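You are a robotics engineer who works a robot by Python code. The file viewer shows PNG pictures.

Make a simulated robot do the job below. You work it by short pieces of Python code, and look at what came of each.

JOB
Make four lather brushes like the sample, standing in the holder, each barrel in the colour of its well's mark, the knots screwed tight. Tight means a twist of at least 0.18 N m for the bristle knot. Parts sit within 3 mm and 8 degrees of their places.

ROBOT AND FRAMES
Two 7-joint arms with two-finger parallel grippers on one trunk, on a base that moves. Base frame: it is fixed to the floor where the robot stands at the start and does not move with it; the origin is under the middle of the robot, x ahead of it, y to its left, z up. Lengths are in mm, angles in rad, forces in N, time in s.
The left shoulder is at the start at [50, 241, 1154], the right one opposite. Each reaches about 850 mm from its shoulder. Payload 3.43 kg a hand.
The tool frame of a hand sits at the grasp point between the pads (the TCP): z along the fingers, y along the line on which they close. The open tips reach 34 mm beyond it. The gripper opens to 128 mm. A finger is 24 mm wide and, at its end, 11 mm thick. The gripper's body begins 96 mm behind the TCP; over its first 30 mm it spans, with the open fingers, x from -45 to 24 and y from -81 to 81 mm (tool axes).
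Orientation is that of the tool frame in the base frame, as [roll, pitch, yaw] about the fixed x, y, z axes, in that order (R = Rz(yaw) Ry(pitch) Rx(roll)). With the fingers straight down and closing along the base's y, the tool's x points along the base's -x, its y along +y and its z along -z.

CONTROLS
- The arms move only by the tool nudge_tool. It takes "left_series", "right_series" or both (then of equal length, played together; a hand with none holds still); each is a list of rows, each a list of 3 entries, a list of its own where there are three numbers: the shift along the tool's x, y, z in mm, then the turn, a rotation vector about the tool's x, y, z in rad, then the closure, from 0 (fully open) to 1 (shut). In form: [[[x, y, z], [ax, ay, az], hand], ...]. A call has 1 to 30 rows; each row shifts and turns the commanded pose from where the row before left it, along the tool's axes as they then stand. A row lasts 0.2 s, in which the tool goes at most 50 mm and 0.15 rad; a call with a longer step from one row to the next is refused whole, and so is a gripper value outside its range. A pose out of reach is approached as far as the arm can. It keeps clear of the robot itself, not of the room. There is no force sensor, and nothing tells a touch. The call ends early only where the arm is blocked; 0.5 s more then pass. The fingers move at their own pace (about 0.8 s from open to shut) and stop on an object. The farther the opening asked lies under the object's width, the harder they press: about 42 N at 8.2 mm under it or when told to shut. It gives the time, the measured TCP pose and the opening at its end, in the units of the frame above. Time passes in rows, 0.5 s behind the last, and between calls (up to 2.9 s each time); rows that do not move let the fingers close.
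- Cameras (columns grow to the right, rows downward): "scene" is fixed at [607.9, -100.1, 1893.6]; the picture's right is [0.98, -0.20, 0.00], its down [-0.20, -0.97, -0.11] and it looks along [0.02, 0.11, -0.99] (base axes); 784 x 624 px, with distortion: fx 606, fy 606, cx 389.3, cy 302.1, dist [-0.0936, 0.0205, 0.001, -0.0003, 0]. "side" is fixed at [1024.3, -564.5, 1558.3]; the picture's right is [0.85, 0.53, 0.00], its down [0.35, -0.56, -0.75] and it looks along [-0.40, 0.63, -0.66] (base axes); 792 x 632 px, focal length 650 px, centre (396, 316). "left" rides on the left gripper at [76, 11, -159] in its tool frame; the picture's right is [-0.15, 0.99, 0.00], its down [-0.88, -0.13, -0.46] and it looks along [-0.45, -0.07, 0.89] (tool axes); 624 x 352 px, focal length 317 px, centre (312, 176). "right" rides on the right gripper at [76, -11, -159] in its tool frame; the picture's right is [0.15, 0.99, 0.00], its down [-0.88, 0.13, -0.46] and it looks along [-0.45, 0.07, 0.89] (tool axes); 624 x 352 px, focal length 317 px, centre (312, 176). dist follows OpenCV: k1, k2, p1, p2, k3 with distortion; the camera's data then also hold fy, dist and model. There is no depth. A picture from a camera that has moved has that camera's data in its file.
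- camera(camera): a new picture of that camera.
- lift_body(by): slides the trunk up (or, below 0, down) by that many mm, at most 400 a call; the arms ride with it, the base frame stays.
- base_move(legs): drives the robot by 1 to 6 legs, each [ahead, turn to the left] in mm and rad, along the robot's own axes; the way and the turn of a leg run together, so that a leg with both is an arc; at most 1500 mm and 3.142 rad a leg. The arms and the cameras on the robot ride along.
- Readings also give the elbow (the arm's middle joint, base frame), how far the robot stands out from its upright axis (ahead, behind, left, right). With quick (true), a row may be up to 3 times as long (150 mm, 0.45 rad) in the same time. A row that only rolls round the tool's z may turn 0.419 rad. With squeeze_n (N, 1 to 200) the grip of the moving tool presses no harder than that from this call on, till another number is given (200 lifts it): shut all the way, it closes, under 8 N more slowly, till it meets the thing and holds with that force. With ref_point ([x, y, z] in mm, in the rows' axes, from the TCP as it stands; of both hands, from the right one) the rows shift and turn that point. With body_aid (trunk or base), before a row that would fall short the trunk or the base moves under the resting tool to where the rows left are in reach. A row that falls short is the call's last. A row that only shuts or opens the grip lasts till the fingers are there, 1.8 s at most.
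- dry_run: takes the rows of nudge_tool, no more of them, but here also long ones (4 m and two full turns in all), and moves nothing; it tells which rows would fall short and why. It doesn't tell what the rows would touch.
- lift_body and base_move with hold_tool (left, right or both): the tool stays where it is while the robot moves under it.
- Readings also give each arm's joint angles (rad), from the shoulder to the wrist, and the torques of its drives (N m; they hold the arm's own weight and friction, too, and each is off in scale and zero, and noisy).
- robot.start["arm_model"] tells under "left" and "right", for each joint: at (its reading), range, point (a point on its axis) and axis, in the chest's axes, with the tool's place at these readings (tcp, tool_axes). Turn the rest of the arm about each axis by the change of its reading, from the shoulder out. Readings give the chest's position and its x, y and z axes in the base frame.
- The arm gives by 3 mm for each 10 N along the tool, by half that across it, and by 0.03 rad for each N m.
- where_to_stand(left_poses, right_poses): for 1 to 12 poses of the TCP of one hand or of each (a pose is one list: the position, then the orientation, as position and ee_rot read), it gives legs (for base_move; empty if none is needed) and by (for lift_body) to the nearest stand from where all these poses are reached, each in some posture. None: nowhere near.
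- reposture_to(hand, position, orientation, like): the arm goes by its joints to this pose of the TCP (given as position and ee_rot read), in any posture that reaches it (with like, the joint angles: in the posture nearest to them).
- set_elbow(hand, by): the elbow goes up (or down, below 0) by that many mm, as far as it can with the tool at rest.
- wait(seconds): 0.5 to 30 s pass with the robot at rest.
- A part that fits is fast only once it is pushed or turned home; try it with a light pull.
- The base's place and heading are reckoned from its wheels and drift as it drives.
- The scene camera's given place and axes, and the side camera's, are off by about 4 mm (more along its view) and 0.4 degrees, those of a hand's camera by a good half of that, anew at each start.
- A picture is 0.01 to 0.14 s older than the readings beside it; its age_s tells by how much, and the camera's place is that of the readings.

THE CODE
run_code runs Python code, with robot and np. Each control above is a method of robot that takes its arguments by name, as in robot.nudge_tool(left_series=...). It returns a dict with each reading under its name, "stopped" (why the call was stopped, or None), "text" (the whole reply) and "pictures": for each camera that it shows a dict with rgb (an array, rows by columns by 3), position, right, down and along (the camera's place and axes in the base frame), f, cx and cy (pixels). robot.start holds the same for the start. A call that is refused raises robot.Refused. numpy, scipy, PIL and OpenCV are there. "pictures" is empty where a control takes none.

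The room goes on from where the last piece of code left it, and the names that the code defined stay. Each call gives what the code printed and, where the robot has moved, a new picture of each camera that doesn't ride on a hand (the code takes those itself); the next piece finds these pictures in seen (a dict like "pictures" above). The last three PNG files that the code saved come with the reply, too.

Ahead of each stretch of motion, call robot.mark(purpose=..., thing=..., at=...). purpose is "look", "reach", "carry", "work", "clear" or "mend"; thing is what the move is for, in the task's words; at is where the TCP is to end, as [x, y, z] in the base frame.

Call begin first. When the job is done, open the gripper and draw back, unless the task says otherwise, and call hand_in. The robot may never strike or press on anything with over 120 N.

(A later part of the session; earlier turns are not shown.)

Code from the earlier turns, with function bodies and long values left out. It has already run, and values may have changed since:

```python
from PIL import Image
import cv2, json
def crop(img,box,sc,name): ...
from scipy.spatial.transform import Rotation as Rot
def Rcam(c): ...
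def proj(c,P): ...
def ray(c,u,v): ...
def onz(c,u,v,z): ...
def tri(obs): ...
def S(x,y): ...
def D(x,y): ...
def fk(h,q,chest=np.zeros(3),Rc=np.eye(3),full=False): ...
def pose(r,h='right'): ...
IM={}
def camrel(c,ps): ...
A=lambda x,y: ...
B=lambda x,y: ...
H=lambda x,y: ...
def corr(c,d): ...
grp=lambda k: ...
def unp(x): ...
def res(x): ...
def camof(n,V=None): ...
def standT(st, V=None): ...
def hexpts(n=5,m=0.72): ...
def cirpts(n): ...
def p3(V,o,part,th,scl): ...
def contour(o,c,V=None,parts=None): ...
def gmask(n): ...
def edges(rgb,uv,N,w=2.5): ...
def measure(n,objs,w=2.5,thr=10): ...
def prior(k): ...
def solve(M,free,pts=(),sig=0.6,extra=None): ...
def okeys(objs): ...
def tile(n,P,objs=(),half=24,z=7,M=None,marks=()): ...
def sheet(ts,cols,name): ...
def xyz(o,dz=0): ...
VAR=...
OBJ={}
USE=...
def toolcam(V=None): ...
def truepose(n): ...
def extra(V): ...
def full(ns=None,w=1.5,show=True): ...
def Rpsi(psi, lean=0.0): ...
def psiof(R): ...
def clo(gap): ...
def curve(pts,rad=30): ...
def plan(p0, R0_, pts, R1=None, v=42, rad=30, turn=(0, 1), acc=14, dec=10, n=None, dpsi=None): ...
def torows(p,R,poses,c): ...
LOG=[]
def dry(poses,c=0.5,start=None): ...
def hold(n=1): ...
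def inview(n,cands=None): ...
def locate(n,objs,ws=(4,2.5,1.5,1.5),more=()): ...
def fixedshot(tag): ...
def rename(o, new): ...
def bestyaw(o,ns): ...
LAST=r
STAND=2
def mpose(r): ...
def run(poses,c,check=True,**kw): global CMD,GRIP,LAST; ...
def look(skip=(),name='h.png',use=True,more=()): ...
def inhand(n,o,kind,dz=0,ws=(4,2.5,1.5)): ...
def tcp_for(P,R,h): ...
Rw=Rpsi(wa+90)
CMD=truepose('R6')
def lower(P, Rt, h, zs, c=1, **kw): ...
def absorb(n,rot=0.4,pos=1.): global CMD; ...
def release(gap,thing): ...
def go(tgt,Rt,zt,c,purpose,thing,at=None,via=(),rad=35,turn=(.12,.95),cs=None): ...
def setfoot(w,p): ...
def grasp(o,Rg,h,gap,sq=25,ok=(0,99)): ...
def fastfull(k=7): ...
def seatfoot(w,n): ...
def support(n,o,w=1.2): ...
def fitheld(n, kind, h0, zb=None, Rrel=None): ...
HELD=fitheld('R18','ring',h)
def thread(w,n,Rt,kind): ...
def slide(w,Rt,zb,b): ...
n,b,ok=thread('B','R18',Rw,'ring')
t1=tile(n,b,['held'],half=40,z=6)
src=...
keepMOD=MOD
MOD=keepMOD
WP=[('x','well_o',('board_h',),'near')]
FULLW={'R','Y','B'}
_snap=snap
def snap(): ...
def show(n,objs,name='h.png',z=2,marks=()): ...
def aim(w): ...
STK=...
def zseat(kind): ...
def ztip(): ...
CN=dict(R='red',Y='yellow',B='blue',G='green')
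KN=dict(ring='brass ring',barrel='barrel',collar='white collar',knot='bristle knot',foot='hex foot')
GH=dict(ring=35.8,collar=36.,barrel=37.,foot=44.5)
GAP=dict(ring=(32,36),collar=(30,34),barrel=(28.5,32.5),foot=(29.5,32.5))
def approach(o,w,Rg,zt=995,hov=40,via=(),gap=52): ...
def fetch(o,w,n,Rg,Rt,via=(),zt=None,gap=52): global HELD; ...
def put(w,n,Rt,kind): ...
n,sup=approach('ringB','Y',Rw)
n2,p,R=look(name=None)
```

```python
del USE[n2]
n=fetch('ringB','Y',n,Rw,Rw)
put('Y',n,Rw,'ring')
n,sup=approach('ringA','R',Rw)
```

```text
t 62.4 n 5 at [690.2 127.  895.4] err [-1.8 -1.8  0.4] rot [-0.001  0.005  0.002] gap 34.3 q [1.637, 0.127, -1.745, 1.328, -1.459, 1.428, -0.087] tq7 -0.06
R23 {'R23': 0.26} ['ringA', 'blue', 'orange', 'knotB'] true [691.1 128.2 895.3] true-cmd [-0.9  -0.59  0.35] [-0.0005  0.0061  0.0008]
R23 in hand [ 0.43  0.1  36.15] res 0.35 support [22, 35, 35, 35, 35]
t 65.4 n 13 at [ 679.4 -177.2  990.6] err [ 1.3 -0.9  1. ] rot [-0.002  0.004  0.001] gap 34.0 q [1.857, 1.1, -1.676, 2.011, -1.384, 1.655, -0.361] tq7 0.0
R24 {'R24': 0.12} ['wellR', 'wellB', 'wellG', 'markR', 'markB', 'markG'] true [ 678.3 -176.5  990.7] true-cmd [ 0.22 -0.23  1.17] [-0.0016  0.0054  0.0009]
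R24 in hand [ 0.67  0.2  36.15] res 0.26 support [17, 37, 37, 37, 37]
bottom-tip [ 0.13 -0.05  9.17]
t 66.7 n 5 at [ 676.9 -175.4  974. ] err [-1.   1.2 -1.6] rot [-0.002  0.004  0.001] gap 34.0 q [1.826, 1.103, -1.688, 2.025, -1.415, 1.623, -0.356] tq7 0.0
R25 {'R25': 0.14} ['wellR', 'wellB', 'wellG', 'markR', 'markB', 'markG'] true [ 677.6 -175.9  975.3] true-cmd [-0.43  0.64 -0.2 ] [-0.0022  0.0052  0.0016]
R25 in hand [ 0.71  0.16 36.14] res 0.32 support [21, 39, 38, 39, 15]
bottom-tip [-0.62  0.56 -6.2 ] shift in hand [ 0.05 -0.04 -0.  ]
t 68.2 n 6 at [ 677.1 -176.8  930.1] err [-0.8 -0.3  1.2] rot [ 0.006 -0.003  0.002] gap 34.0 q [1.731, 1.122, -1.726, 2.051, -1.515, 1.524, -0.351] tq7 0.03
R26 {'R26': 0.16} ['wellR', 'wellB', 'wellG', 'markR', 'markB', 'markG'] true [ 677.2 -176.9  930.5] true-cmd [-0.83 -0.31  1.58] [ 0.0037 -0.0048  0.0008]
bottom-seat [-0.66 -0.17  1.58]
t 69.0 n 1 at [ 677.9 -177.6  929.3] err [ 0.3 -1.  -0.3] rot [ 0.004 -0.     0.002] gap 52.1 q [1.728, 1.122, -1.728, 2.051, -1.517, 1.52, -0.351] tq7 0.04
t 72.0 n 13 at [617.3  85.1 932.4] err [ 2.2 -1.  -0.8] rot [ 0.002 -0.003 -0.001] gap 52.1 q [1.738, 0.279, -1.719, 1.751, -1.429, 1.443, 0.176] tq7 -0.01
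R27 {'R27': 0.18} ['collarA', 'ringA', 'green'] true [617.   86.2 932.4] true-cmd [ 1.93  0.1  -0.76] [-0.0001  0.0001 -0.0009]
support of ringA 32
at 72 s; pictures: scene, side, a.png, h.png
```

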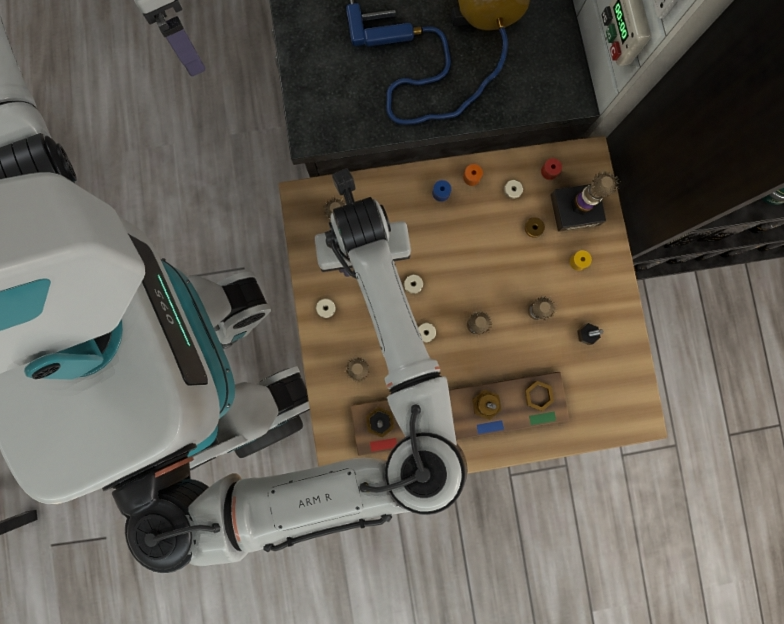

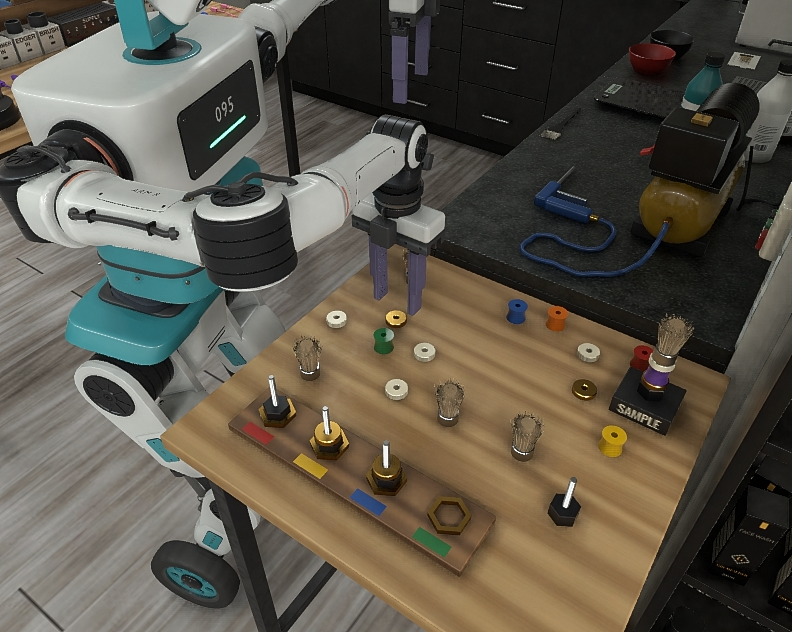

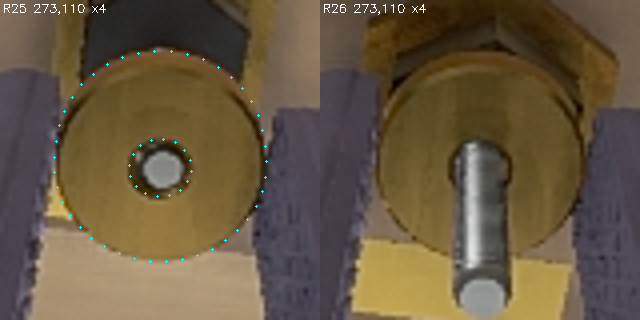

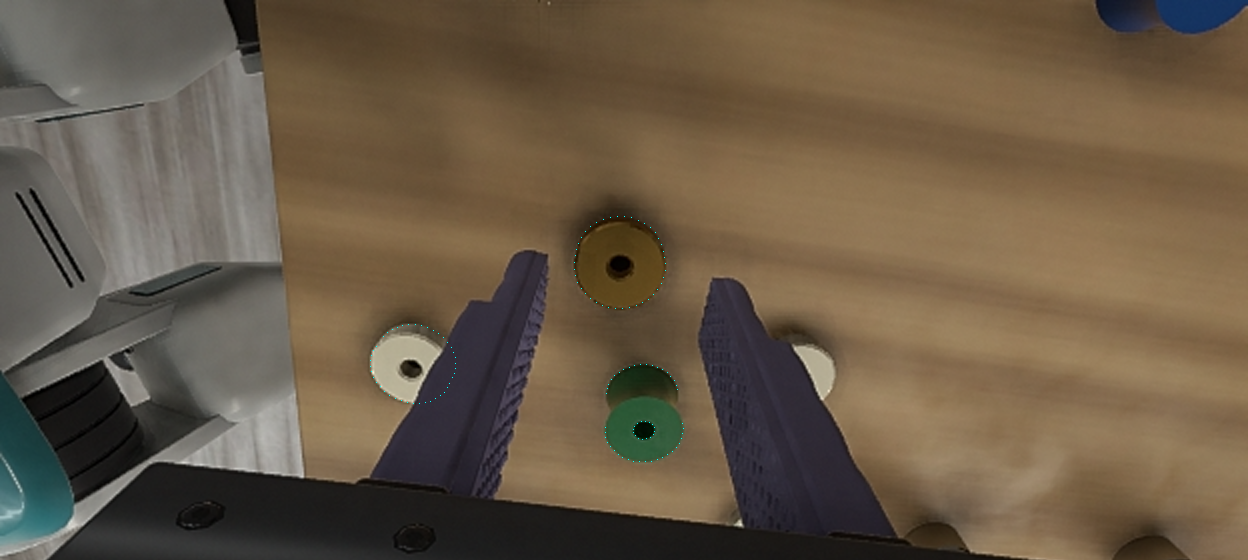

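```python
n=fetch('ringA','R',n,Rw,Rw)
put('R',n,Rw,'ring')
```

```text
t 74.2 n 5 at [614.8  87.  895.1] err [-0.3  1.   0.1] rot [ 0.002 -0.003 -0.001] gap 34.3 q [1.677, 0.269, -1.768, 1.754, -1.503, 1.388, 0.195] tq7 0.04
R28 {'R28': 0.19} ['collarA', 'collarB', 'green'] true [614.2  86.8 894.6] true-cmd [-0.86  0.76 -0.36] [ 0.0011 -0.0016  0.0008]
R28 in hand [-1.25  0.03 35.44] res 0.5 support [29, 31, 30, 31, 28]
t 77.0 n 12 at [ 587.4 -170.5  989.6] err [-0.6 -0.6  0.8] rot [ 0.002 -0.003  0.001] gap 34.3 q [1.885, 1.19, -1.628, 2.351, -1.325, 1.655, -0.106] tq7 0.07
R29 {'R29': 0.14} ['wellY', 'wellB', 'wellG', 'markY', 'markB', 'markG'] true [ 586.6 -169.5  988.8] true-cmd [-1.36  0.46 -0.03] [-0.0003 -0.0035  0.001 ]
R29 in hand [-1.3   0.1  35.44] res 0.32 support [33, 39, 40, 39, 35]
bottom-tip [-1.17  0.4   7.97]
t 78.4 n 5 at [ 589.1 -170.4  974.4] err [ 1.2 -0.5 -0.4] rot [ 0.002 -0.003 -0.001] gap 34.3 q [1.852, 1.196, -1.648, 2.354, -1.368, 1.63, -0.112] tq7 -0.07
R30 {'R30': 0.16} ['wellY', 'wellB', 'wellG', 'markY', 'markB', 'markG'] true [ 588.8 -170.2  974.9] true-cmd [ 0.88 -0.32  0.05] [ 0.0004 -0.004   0.0006]
R30 in hand [-1.27  0.08 35.44] res 0.27 support [20, 39, 39, 39, 31]
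bottom-tip [ 1.02 -0.31 -5.95] shift in hand [ 0.03 -0.02  0.  ]
t 80.0 n 6 at [ 588.3 -170.1  928.6] err [ 0.4 -0.2  0.4] rot [0.002 0.004 0.001] gap 34.3 q [1.765, 1.199, -1.74, 2.372, -1.51, 1.527, -0.108] tq7 -0.08
R31 {'R31': 0.31} ['wellY', 'wellB', 'markY', 'markB'] true [ 588.8 -169.5  928.5] true-cmd [0.87 0.39 0.26] [0.0002 0.0026 0.0001]
bottom-seat [0.77 0.39 0.26]
t 81.1 n 1 at [ 587.2 -169.3  928.5] err [-1.   0.5  0.2] rot [0.002 0.003 0.001] gap 52.3 q [1.763, 1.197, -1.742, 2.372, -1.511, 1.527, -0.106] tq7 -0.05
at 81 s; pictures: scene, side, a.png
```

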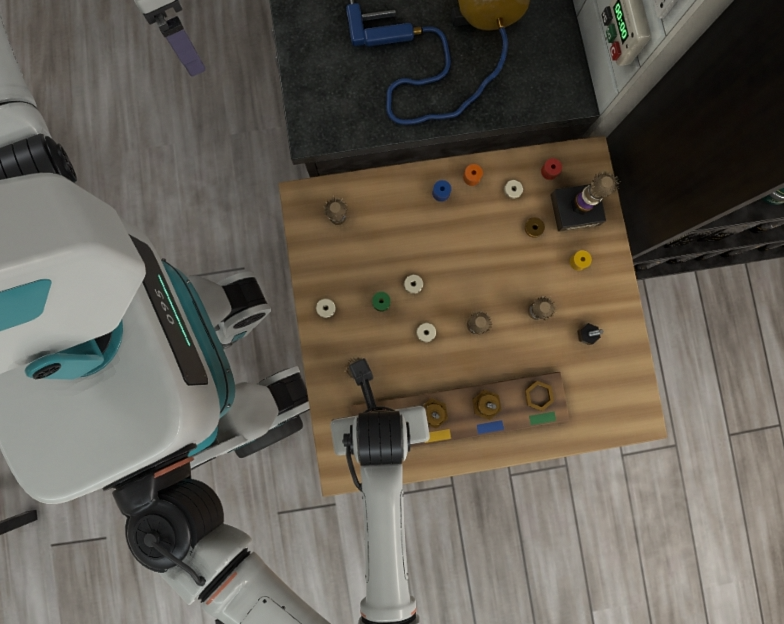

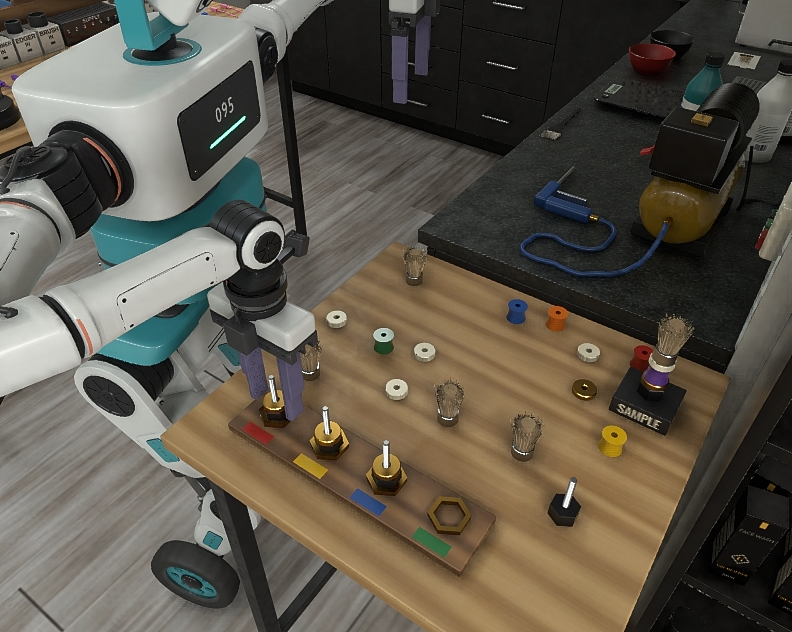

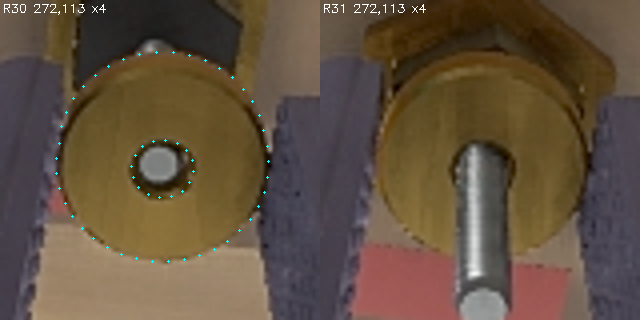

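```python
def virt(P,R,dth,c=np.array([220.,-1,0])):
    Q=Rot.from_rotvec([0,0,-dth]).as_matrix(); return c+Q@(np.array(P,float)-c),Q@R
def drytour(dth,items):
    ps=[(CMD[0]+[0,0,72],CMD[1])]
    for o,z,psi in items: ps.append(virt([*xyz(o)[:2],z],Rpsi(psi),dth))
    print(dth,robot.dry_run(right_series=torows(*CMD,ps,.5))['text'])
for dth in(0.5,0.55):
    drytour(dth,[('blue',1000,100),('blue',896,100),('blue',1000,100),('wellB',1000,87),('wellB',935,87),('wellB',1000,87),('rodD',1000,88),('rodD',903,88),('rodD',1000,88),('wellG',1000,87),('wellG',917,87),('wellG',1000,87),('ringD',1000,120),('ringD',895,120),('ringD',1000,120),('wellG',1000,87)])
    drytour(dth,[('wellG',1000,87),('yellow',1000,87),('yellow',896,87),('yellow',1000,87),('wellY',1000,87),('wellY',935,87),('wellY',1000,87),('collarD',1000,120),('collarD',895,120),('collarD',1000,120),('wellB',1000,87),('wellB',960,87)])
drytour(0.85,[('collarD',1060,112),('red',1060,112),('red',900,112)])
```

```text
0.5 every row is in reach
0.5 every row is in reach
0.55 every row is in reach
0.55 every row is in reach
0.85 every row is in reach
at 81 s; pictures: scene, side
```

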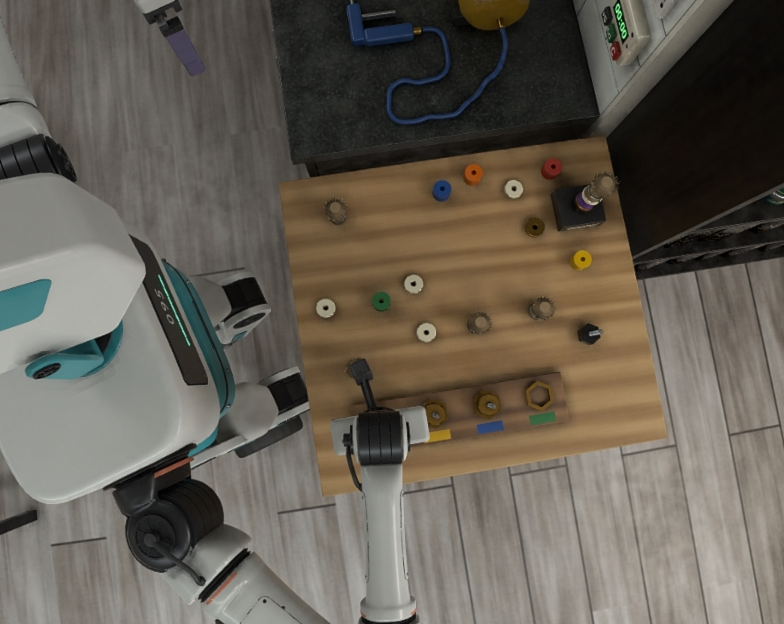

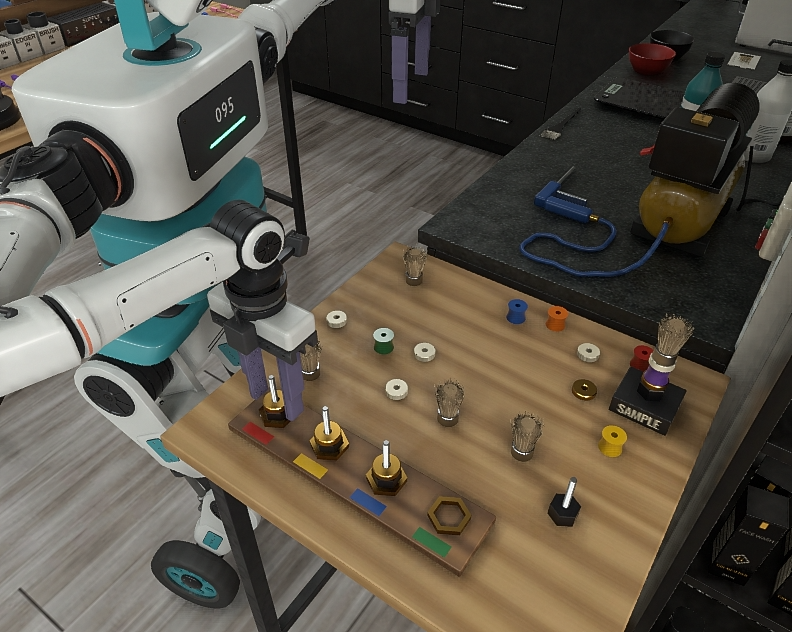

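```python
def turnbase(dth,purpose,thing,at):
    global LAST,CMD,STAND
    robot.mark(purpose=purpose,thing=thing,at=list(map(float,at)))
    r=robot.base_move(legs=[[0,dth]]); LAST=r
    print(r['stopped'],r['robot x, y, heading'],r['right_position'],r['right_elbow'],r['left_position'])
    old=STAND; STAND+=1
    for i in range(6): VAR[('st',STAND,i)]=VAR.get(('st',old,i),0.)
    CMD=mpose(r); return r
def register(skip=(),ws=(9,6,4,2.5,1.5)):
    global CMD
    n=snap(); ob=[o for o in inview(n) if o not in skip]; USE[n]=ob
    for w in ws: e=solve(measure(n,ob,w),[('im',n,i) for i in range(6)]+[('st',STAND,i) for i in range(6)])
    CMD=truepose(n); print(n,e,ob,CMD[0].round(1),round(psiof(CMD[1]),1),np.array([VAR[('st',STAND,i)] for i in range(6)]).round(4)); show(n,ob); return n
robot.mark(purpose='clear',thing='brass ring on the red brush',at=[588,-170,1000])
run(plan(*CMD,[[*CMD[0][:2],1000]]),clo(48))
turnbase(0.55,'reach','barrel for the blue brush',xyz('blue',37))
n=register()
```

```text
t 82.6 n 5 at [ 588.  -169.3 1000.9] err [-0.3  0.4  0.9] rot [0.003 0.003 0.001] gap 48.1 q [1.895, 1.185, -1.599, 2.334, -1.29, 1.681, -0.112] tq7 -0.07
None [222.7, -0.3, 0.83] [620.5, 58.0, 1000.3] [728.2, -219.7, 1198.7] [127.8, 489.3, 1100.6]
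R32 {'R32': 0.79} ['collarA', 'collarC', 'collarD', 'ringD', 'green', 'blue', 'orange', 'knotA'] [ 621.1   49.9 1001.7] 120.6 [ 1.2063 -7.7188  1.2779  0.0001 -0.0001  0.0003]
at 85 s; pictures: scene, side, h.png
```

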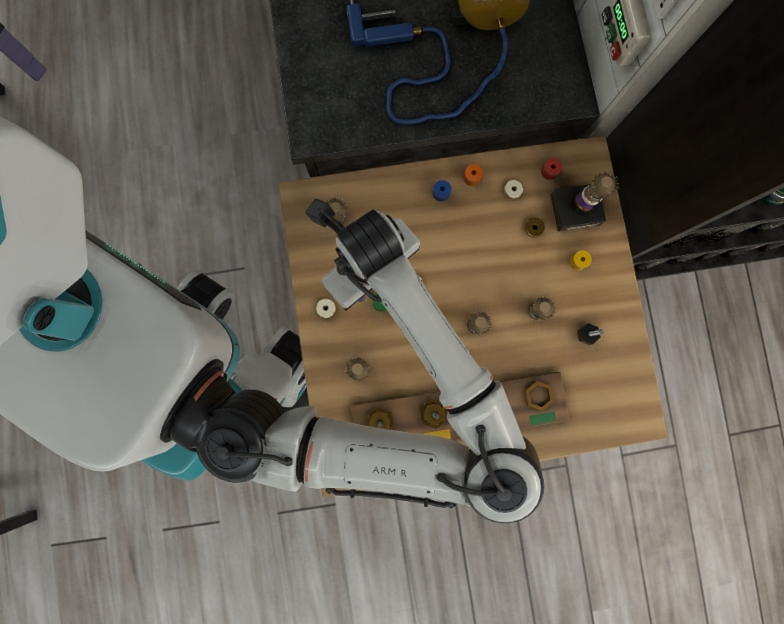

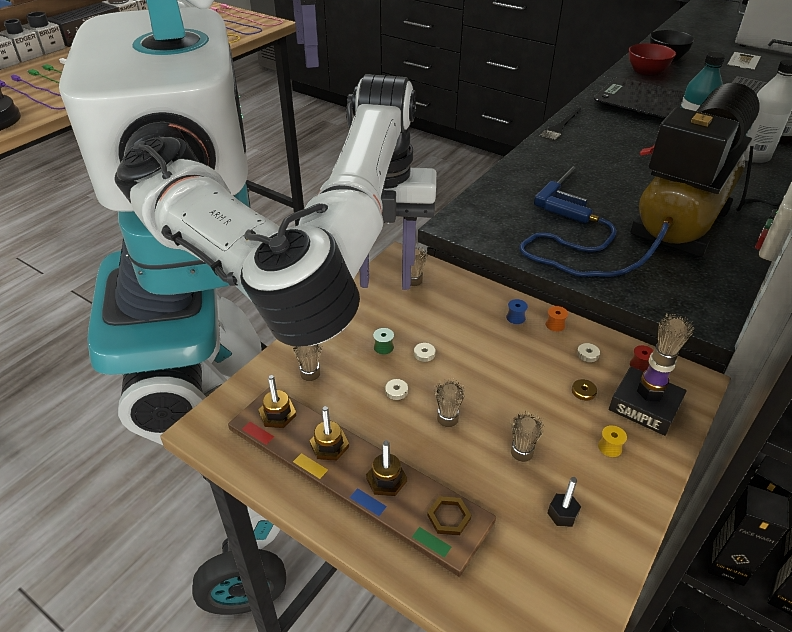

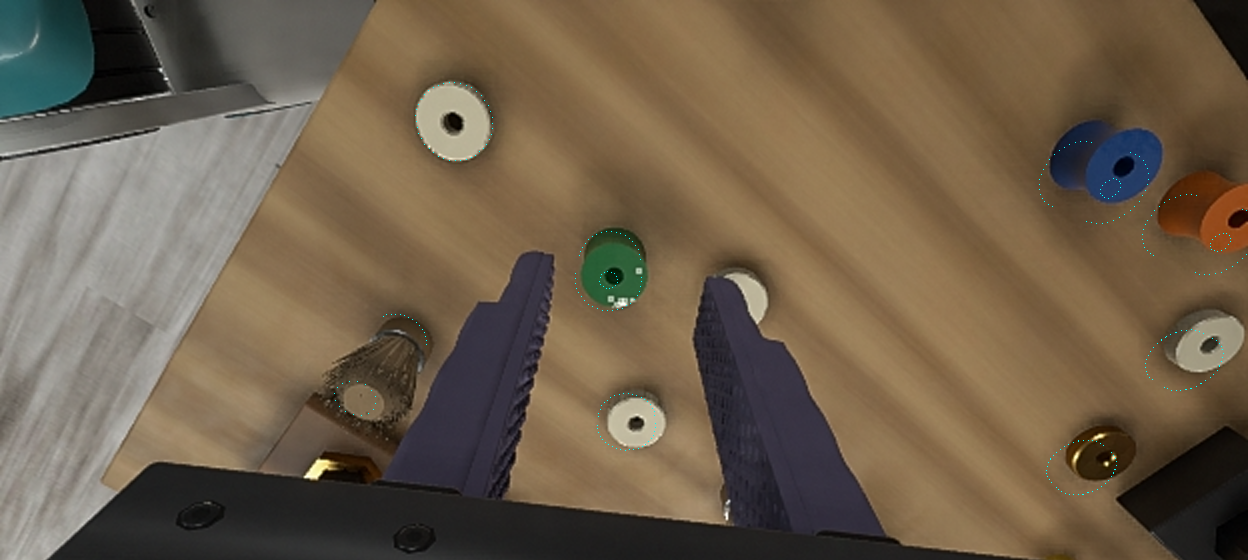

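```python
def register(n=None,skip=()):
    global CMD
    n=n or snap(); o0=np.array([750,0,870.]); c0=np.array([220.,0,870.]); best=[]
    for i in range(6): VAR[('im',n,i)]=0.
    def setst(a,dx=0,dy=0):
        Q=Rot.from_rotvec([0,0,a]).as_matrix(); t=c0+Q@(o0-c0)-o0+[dx,dy,0]
        for i,v in enumerate([*t,0,0,a]): VAR[('st',STAND,i)]=v
    for a in np.arange(-.08,.08,.004):
        setst(a); ob=[o for o in inview(n) if o not in skip]
        for w in(5,3): e=solve(measure(n,ob,w),[('st',STAND,0),('st',STAND,1)]) if ob else None
        best.append((sum(support(n,o,1.5) for o in ob),[VAR[('st',STAND,i)] for i in range(6)]))
    best.sort(key=lambda b:-b[0]); print([(round(b[0]),round(b[1][5],3)) for b in best[:6]])
    for i,v in enumerate(best[0][1]): VAR[('st',STAND,i)]=v
    ob=[o for o in inview(n) if o not in skip]; USE[n]=ob
    for w in(3,2,1.5,1.5): e=solve(measure(n,ob,w),[('im',n,i) for i in range(6)]+[('st',STAND,i) for i in range(6)])
    CMD=truepose(n); print(n,e,ob,CMD[0].round(1),round(psiof(CMD[1]),1),np.array([VAR[('st',STAND,i)] for i in range(6)]).round(4)); show(n,ob); return n
n=register('R32')
```

```text
[(319, np.float64(-0.032)), (258, np.float64(-0.028)), (227, np.float64(-0.036)), (149, np.float64(-0.024)), (147, np.float64(-0.04)), (136, np.float64(-0.02))]
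R32 {'R32': 0.17} ['collarA', 'collarC', 'collarD', 'ringD', 'green', 'blue', 'orange', 'knotA'] [ 621.4   46.6 1000.2] 118.7 [ -0.4165 -15.1435   0.006   -0.0001  -0.0002  -0.0313]
at 85 s; pictures: h.png
```

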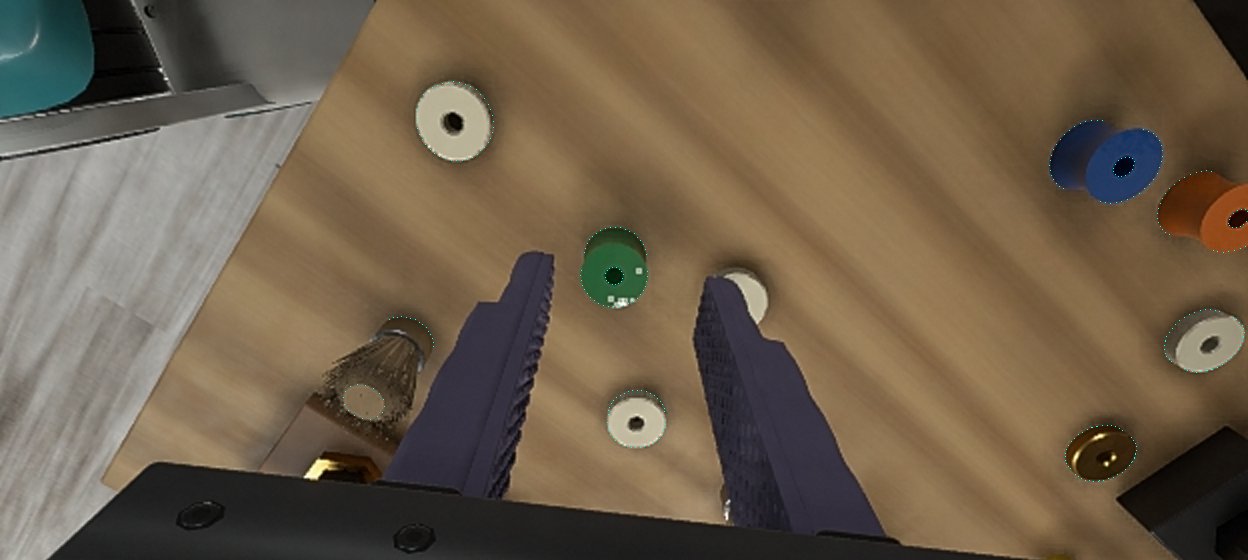

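```python
n,sup=approach('blue','B',Rw,zt=0,hov=48,gap=48,via=[[760,180,975]])
assert sup>25
n=fetch('blue','B',n,Rw,Rw,gap=48)
sheet([tile(n,truepose(n)[0]+truepose(n)[1]@HELD+[0,0,15],['held'],half=45,z=5)],1,'a.png')
```

```text
t 86.8 n 9 at [773.1 196.9 941.3] err [-0.2  0.9  0.1] rot [0.004 0.003 0.001] gap 48.1 q [1.696, 0.763, -1.693, 1.482, -1.475, 1.541, -0.014] tq7 -0.01
R33 {'R33': 0.17} ['collarD', 'ringD', 'blue', 'orange', 'red', 'knotB'] true [773.6 197.1 941.1] true-cmd [ 0.23  1.   -0.12] [0.0018 0.0019 0.002 ]
support of blue 56
t 89.1 n 5 at [773.4 196.1 896.9] err [0.1 0.  0.7] rot [0.003 0.003 0.004] gap 29.3 q [1.616, 0.764, -1.716, 1.484, -1.525, 1.459, -0.012] tq7 0.0
R34 {'R34': 0.18} ['collarD', 'orange', 'red', 'knotB'] true [773.7 195.9 895.8] true-cmd [ 0.39 -0.2  -0.36] [0.0013 0.0018 0.0029]
R34 in hand [ 0.07  0.16 36.64] res 0.26 support [27, 27, 27, 27, 27]
t 92.5 n 15 at [ 766.8 -182.3  989.7] err [-1.1 -2.1 -0.3] rot [-0.001 -0.002  0.001] gap 29.5 q [1.813, 1.918, -1.511, 2.056, -1.508, 1.868, -0.581] tq7 0.07
R35 {'R35': 0.17} ['rodD', 'wellR', 'wellY', 'wellG', 'markR', 'markY', 'markG'] true [ 767.3 -181.1  990. ] true-cmd [-0.69 -0.93 -0.03] [-0.0035 -0.001   0.0028]
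R35 in hand [ 0.14  0.12 36.63] res 0.23 support [15, 15, 15, 15, 6]
bottom-tip [-0.69 -0.99  7.98]
at 93 s; pictures: scene, side, h.png, a.png
```

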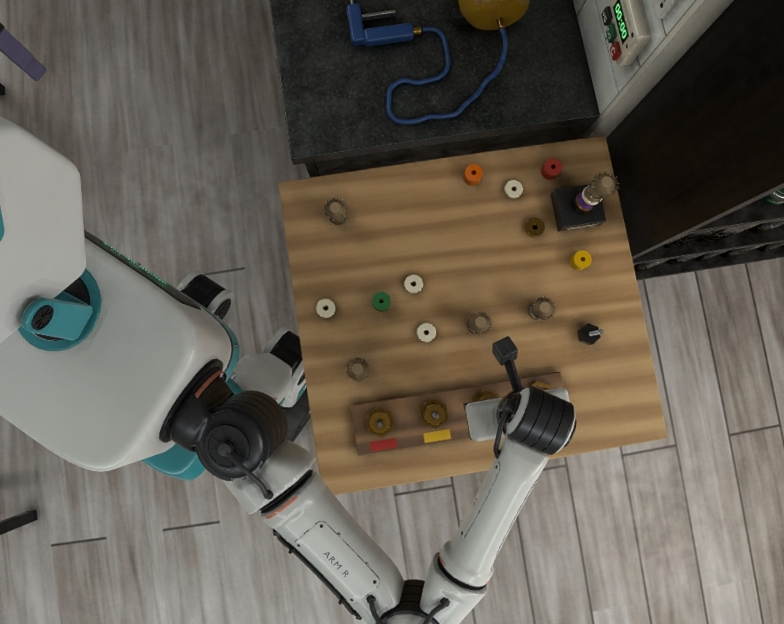

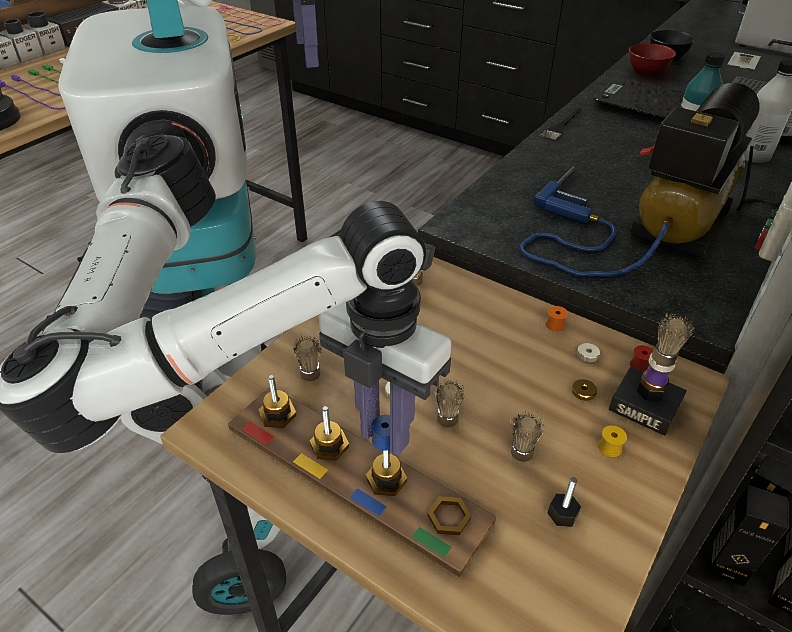

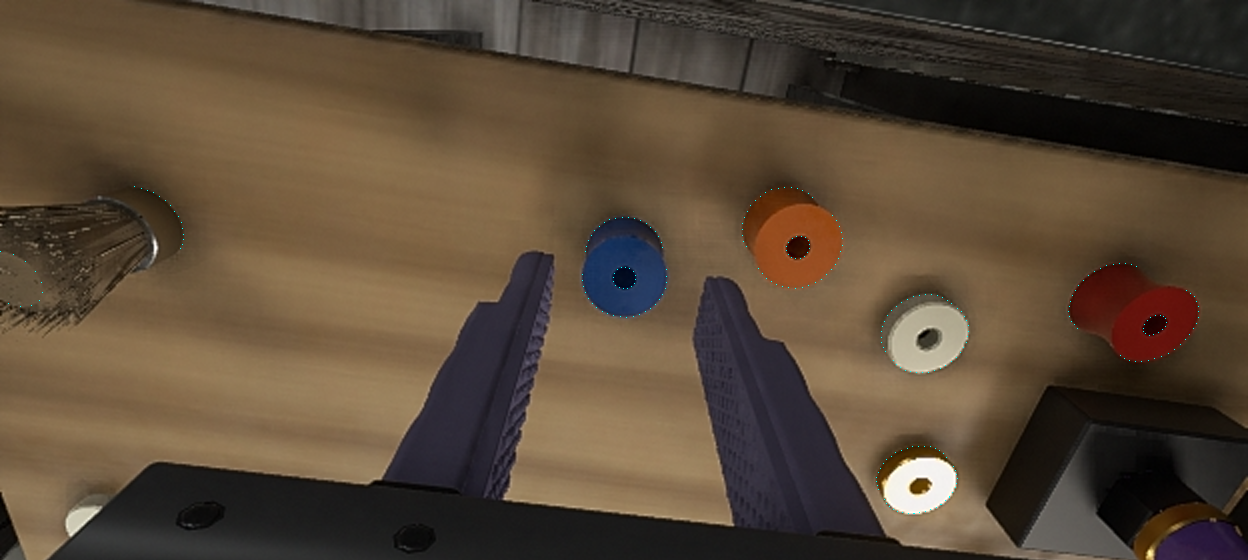

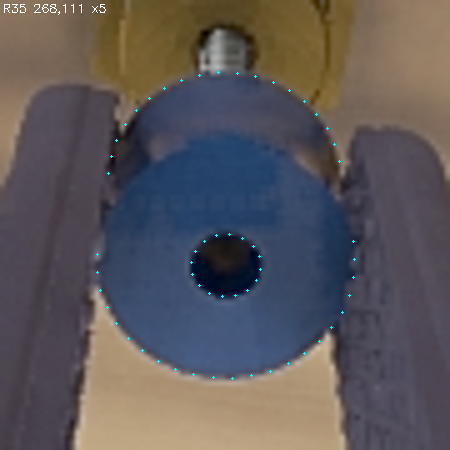

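```python
TP=[('c','rod_r',('rod_h -tip_c',),'far')]
def tipfit(w,ns,tiles=None):
    o='tip'; OBJ[o]=dict(kind='tip',on=('board_h',),parts=TP,gone=True); out=[]
    for n in ns:
        VAR[(o,'x')],VAR[(o,'y')]=aim(w); u,v=proj(camof(n),xyz(o,VAR['rod_h']))[0]
        if not(8<u<616 and 8<v<344) or gmask(n)[int(v),int(u)]: continue
        for ww in(2.5,1.5,1.2): 
            M=measure(n,[o],ww)
            if M: e=solve(M,okeys([o]))
        out.append(xyz(o)[:2]); print(w,n,(xyz(o)-xyz('well'+w))[:2].round(2),e)
        if tiles is not None: tiles.append(tile(n,xyz(o,VAR['rod_h']),[o],half=14,z=7))
    if out: VAR[('foot'+w,'x')],VAR[('foot'+w,'y')]=np.median(out,0)
ts=[]
tipfit('B',['R24','R25','R26','R29','R30'],ts); tipfit('Y',['R29','R30','R31','R35'],ts); tipfit('R',['R35'],ts)
p,R=truepose('R35'); b=p+R@HELD; print((b[:2]-xyz('footB')[:2]).round(2))
sheet(ts,5,'a.png')
```

```text
B R24 [ 0.11 -0.12] {'R24': 0.4}
B R25 [0.55 0.17] {'R25': 0.48}
B R26 [ 0.81 -0.53] {'R26': 0.4}
B R29 [ 1.07 -0.41] {'R29': 0.63}
B R30 [ 1.17 -0.67] {'R30': 0.34}
Y R29 [-0.36 -0.85] {'R29': 0.43}
Y R30 [-0.4  -0.92] {'R30': 0.49}
Y R31 [ 0.09 -1.27] {'R31': 0.38}
Y R35 [-0.67 -0.56] {'R35': 0.52}
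R R35 [-0.85  0.24] {'R35': 0.43}
[-1.44 -0.67]
at 93 s; pictures: a.png
```

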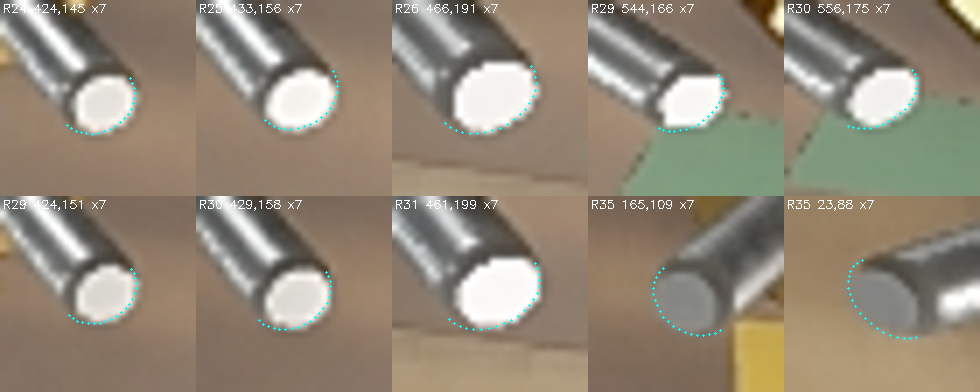

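```python
VAR.update(disc_r=3.1,disc_h=VAR['rod_h'])
def tipsfit(spec,free=('disc_r','disc_h'),ts=None):
    obs=[]
    for w,ns in spec.items():
        o='tip'+w; OBJ[o]=dict(kind='tip',on=('board_h',),parts=[('c','disc_r',('disc_h',),'all')],gone=True)
        VAR[(o,'x')],VAR[(o,'y')]=xyz('well'+w[0])[:2]
        for n in ns:
            u,v=proj(camof(n),xyz(o,VAR['disc_h']))[0]
            if 8<u<616 and 8<v<344 and not gmask(n)[int(v),int(u)]: obs.append((n,o))
    for ww in(2,1.5,1.2,1.):
        e=solve(sum([measure(n,[o],ww) for n,o in obs],[]),okeys(sorted({o for n,o in obs}))+list(free))
    print(e,{k:round(VAR[k],2) for k in('disc_r','disc_h')})
    for w in spec:
        print(w,(xyz('tip'+w)-xyz('well'+w[0]))[:2].round(2))
        if len(w)==1: VAR[('foot'+w,'x')],VAR[('foot'+w,'y')]=xyz('tip'+w)[:2]
    if ts is not None: ts+=[tile(n,xyz(o,VAR['disc_h']),[o],half=12,z=7) for n,o in obs]
ts=[]
tipsfit(dict(B=['R24','R25','R26','R29','R30'],Y=['R29','R30','R31','R35'],R=['R35'],R0=['R10','R11','R18','R19','R24','R25','R26'],Y0=['R14','R15','R18','R19','R20']),ts=ts)
print((b[:2]-xyz('footB')[:2]).round(2))
sheet(ts[:14],7,'a.png')
```

```text
{'R10': 0.15, 'R11': 0.25, 'R14': 0.14, 'R15': 0.3, 'R18': 0.18, 'R19': 0.19, 'R20': 0.14, 'R24': 0.16, 'R25': 0.16, 'R26': 0.25, 'R29': 0.19, 'R30': 0.25, 'R31': 0.26, 'R35': 0.18} {'disc_r': np.float64(2.99), 'disc_h': np.float64(73.73)}
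B [-0.02  0.4 ]
Y [-0.6 -0.3]
R [-0.01  0.48]
R0 [0.15 0.34]
Y0 [ 0.55 -0.55]
[-0.6  -1.48]
at 93 s; pictures: a.png
```

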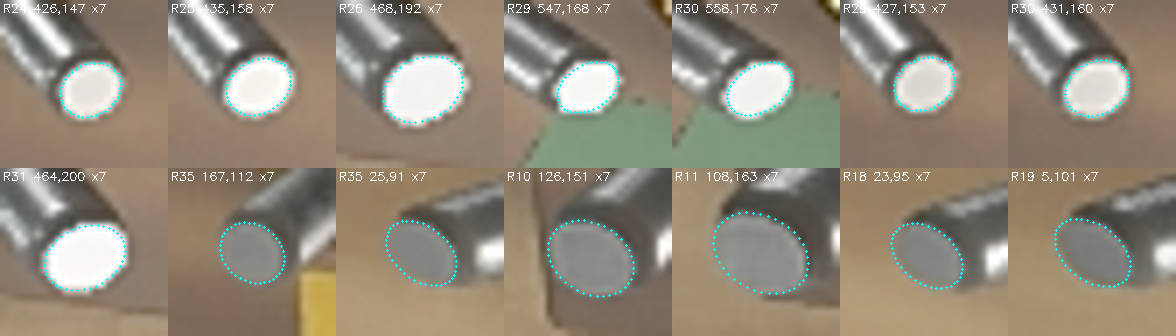

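```python
def ztip(): return VAR['z0']+VAR['board_h']+VAR['disc_h']
def aim(w): return .8*xyz('foot'+w)[:2]+.2*xyz('well'+w)[:2]
def put(w,n,Rt,kind,fine=True):
    absorb(n,pos=.8); zt=ztip(); P=aim(w); sk=['mark'+w,'well'+w]
    if fine:
        lower(P,Rt,HELD,[zt+4.5,zt+2.5])
        n,p,R=look(skip=sk,name=None); print('bottom-tip',(p+R@HELD-[*P,zt]).round(2)); absorb(n,pos=.8)
        lower(P,Rt,HELD,[zt+1,zt-.7,zt-3,zt-6])
    else: lower(P,Rt,HELD,[zt+4,zt+1.5,zt-.5,zt-3,zt-6])
    n,p,R=look(skip=sk,name=None); h=fitheld(n,kind,HELD); b=p+R@HELD
    print('bottom-tip',(b-[*P,zt]).round(2),'shift in hand',(h-HELD).round(2)); t1=tile(n,b+[0,0,10],['held'],half=42,z=4)
    if not(p[2]-CMD[0][2]<1.7 and np.linalg.norm(h-HELD)<.8):
        show(n,['held']); raise RuntimeError('not threaded?')
    absorb(n,pos=.5)
    run(plan(*CMD,[tcp_for([*P,zseat(kind)],Rt,HELD)],Rt,v=16,acc=8,dec=5),1)
    n,p,R=look(skip=sk,name=None); e=p+R@HELD-[*P,zseat(kind)]; print('bottom-seat',e.round(2))
    sheet([t1,tile(n,p+R@HELD+[0,0,10],[],half=42,z=4)],2,'a.png'); assert e[2]<2.2
    absorb(n,pos=.4)
    release(50,f'{KN[kind]} on the {CN[w]} brush')
put('B','R35',Rw,'barrel')
```

```text
t 93.3 n 2 at [ 766.9 -179.6  986.7] err [-1.   0.3  1. ] rot [-0.002  0.003  0.003] gap 29.5 q [1.698, 1.916, -1.429, 2.056, -1.487, 1.824, -0.579] tq7 0.05
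R36 {'R36': 0.16} ['rodD', 'wellR', 'wellY', 'wellG', 'markR', 'markY', 'markG'] true [ 767.9 -179.1  985.7] true-cmd [ 0.03  0.67 -0.02] [-0.0018 -0.0008  0.0029]
bottom-tip [0.06 0.6  2.48]
t 94.4 n 4 at [ 765.6 -178.4  978. ] err [-2.3  1.4  0.8] rot [-0.003  0.001  0.003] gap 29.5 q [1.688, 1.923, -1.45, 2.061, -1.497, 1.796, -0.583] tq7 -0.07
R37 {'R37': 0.15} ['rodD', 'wellR', 'wellY', 'wellG', 'markR', 'markY', 'markG'] true [ 768.1 -179.   977.3] true-cmd [0.21 0.85 0.1 ] [-0.0033  0.0003  0.0031]
R37 in hand [ 0.13  0.19 36.62] res 0.27 support [24, 24, 24, 24, 21]
bottom-tip [ 0.2   0.73 -5.9 ] shift in hand [-0.01  0.07 -0.01]
t 95.6 n 5 at [ 766.8 -181.5  940.2] err [-1.1 -1.6  2.7] rot [ 0.004 -0.001 -0.007] gap 29.5 q [1.634, 1.955, -1.543, 2.077, -1.548, 1.655, -0.595] tq7 -0.11
R38 {'R38': 0.15} ['rodD', 'wellR', 'wellY', 'wellG', 'markR', 'markY', 'markG'] true [ 768.6 -181.1  939.4] true-cmd [ 0.74 -1.31  1.92] [ 0.004  -0.0028 -0.0066]
bottom-seat [ 0.84 -1.16  1.92]
t 96.4 n 1 at [ 767.9 -180.5  936.7] err [-0.3 -0.2 -1.5] rot [ 0.     0.    -0.004] gap 50.3 q [1.632, 1.957, -1.546, 2.079, -1.55, 1.649, -0.593] tq7 -0.03
at 96 s; pictures: scene, side, a.png
```

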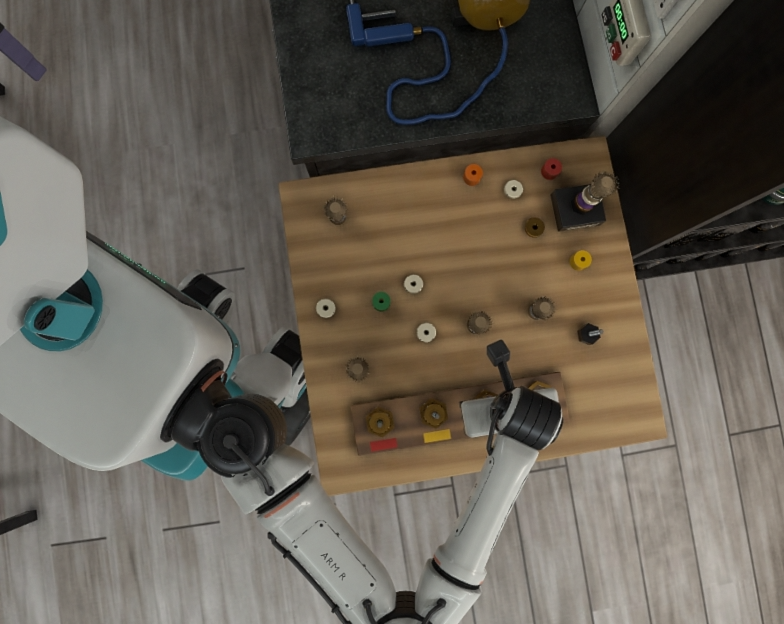

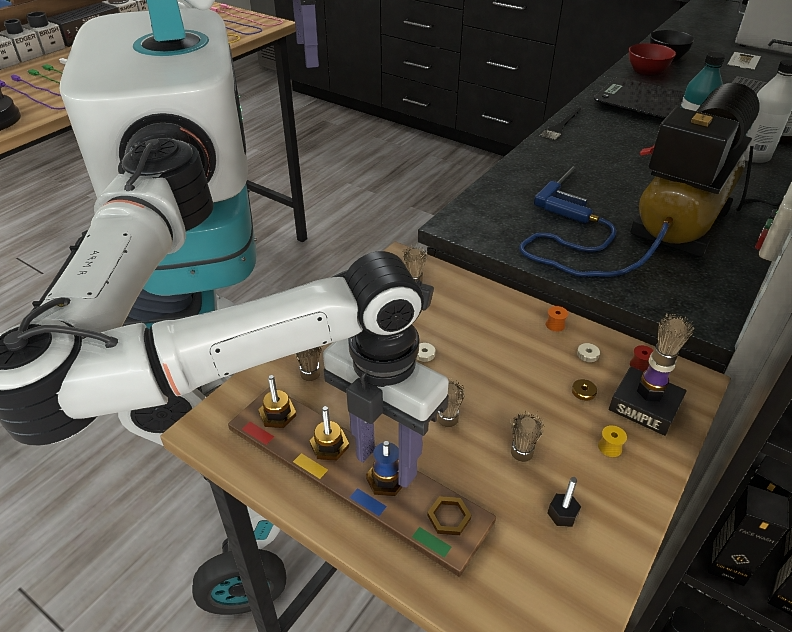

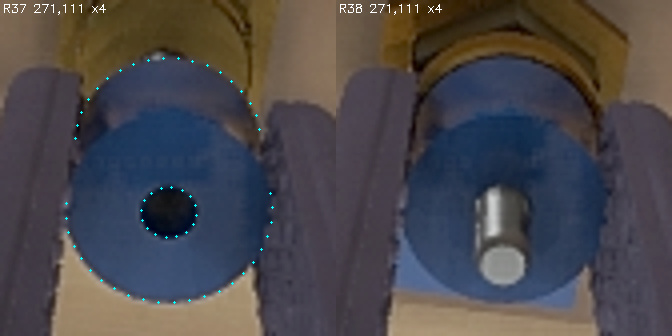

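```python
o='rodD'; Rg=Rpsi(np.degrees(VAR[(o,'a')])+30); print(psiof(Rg))
n,sup=approach(o,'G',Rg,zt=998,hov=84)
assert sup>12
absorb(n,pos=.6)
grasp(o,Rg,44.5,52,ok=(29.5,32.5))
n,p,R=look(skip=[o],name=None); HELD=fitheld(n,'foot',R.T@(xyz(o)-p)*[1,0,1],VAR['z0']); OBJ[o]['gone']=True
t1=tile(n,xyz('held',20),['held'],half=45,z=4)
tgt=tcp_for(xyz('wellG',VAR['well_h']+7),Rw,HELD)
go(tgt,Rw,950,1,'carry','hex foot into the green well',at=tgt-[0,0,15],rad=30)
n,p,R=look(skip=['wellG','markG'],name=None); b=p+R@HELD; print('bottom-well',(b-xyz('wellG',VAR['well_h'])).round(2))
sheet([t1,tile(n,xyz('wellG',25),['wellG'],half=45,z=4),tile(n,xyz('footB',40),[],half=45,z=4)],3,'a.png')
```

```text
88.24421195920948
t 98.8 n 10 at [ 968.5 -102.2  974.8] err [ 0.3 -1.4 -2.4] rot [ 0.     0.007 -0.005] gap 52.4 q [1.623, 1.26, -1.443, 1.065, -1.641, 1.74, -0.937] tq7 0.02
R39 {'R39': 0.17} ['rodD', 'wellB', 'wellG', 'knotC', 'knotD', 'markY', 'markB', 'markG'] true [ 969.5 -102.6  976.6] true-cmd [ 1.25 -1.75 -0.56] [-0.0022  0.005  -0.0055]
support of rodD 26
t 101.3 n 6 at [967.  -99.9 903.3] err [-1.3  1.  -0.4] rot [-0.001  0.    -0.   ] gap 31.0 q [1.459, 1.281, -1.473, 1.107, -1.595, 1.55, -0.916] tq7 -0.03
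R40 {'R40': 0.21} ['wellB', 'knotD'] true [967.3 -99.7 903.3] true-cmd [-0.99  1.2  -0.36] [-0.0039 -0.0003  0.0006]
R40 in hand [-1.12  0.22 44.15] res 0.18 support [20, 23, 23, 23, 20]
t 103.3 n 8 at [ 860.  -182.5  930.6] err [ 2.1  0.7 -1.1] rot [0.002 0.    0.002] gap 31.0 q [1.497, 1.742, -1.464, 1.691, -1.553, 1.604, -0.775] tq7 0.03
R41 {'R41': 0.16} ['wellY', 'wellB', 'markY', 'markB'] true [ 860.1 -181.9  931.6] true-cmd [ 2.18  1.26 -0.13] [ 0.0004 -0.0019  0.0012]
bottom-well [2.27 1.27 6.87]
at 103 s; pictures: scene, side, h.png, a.png
```

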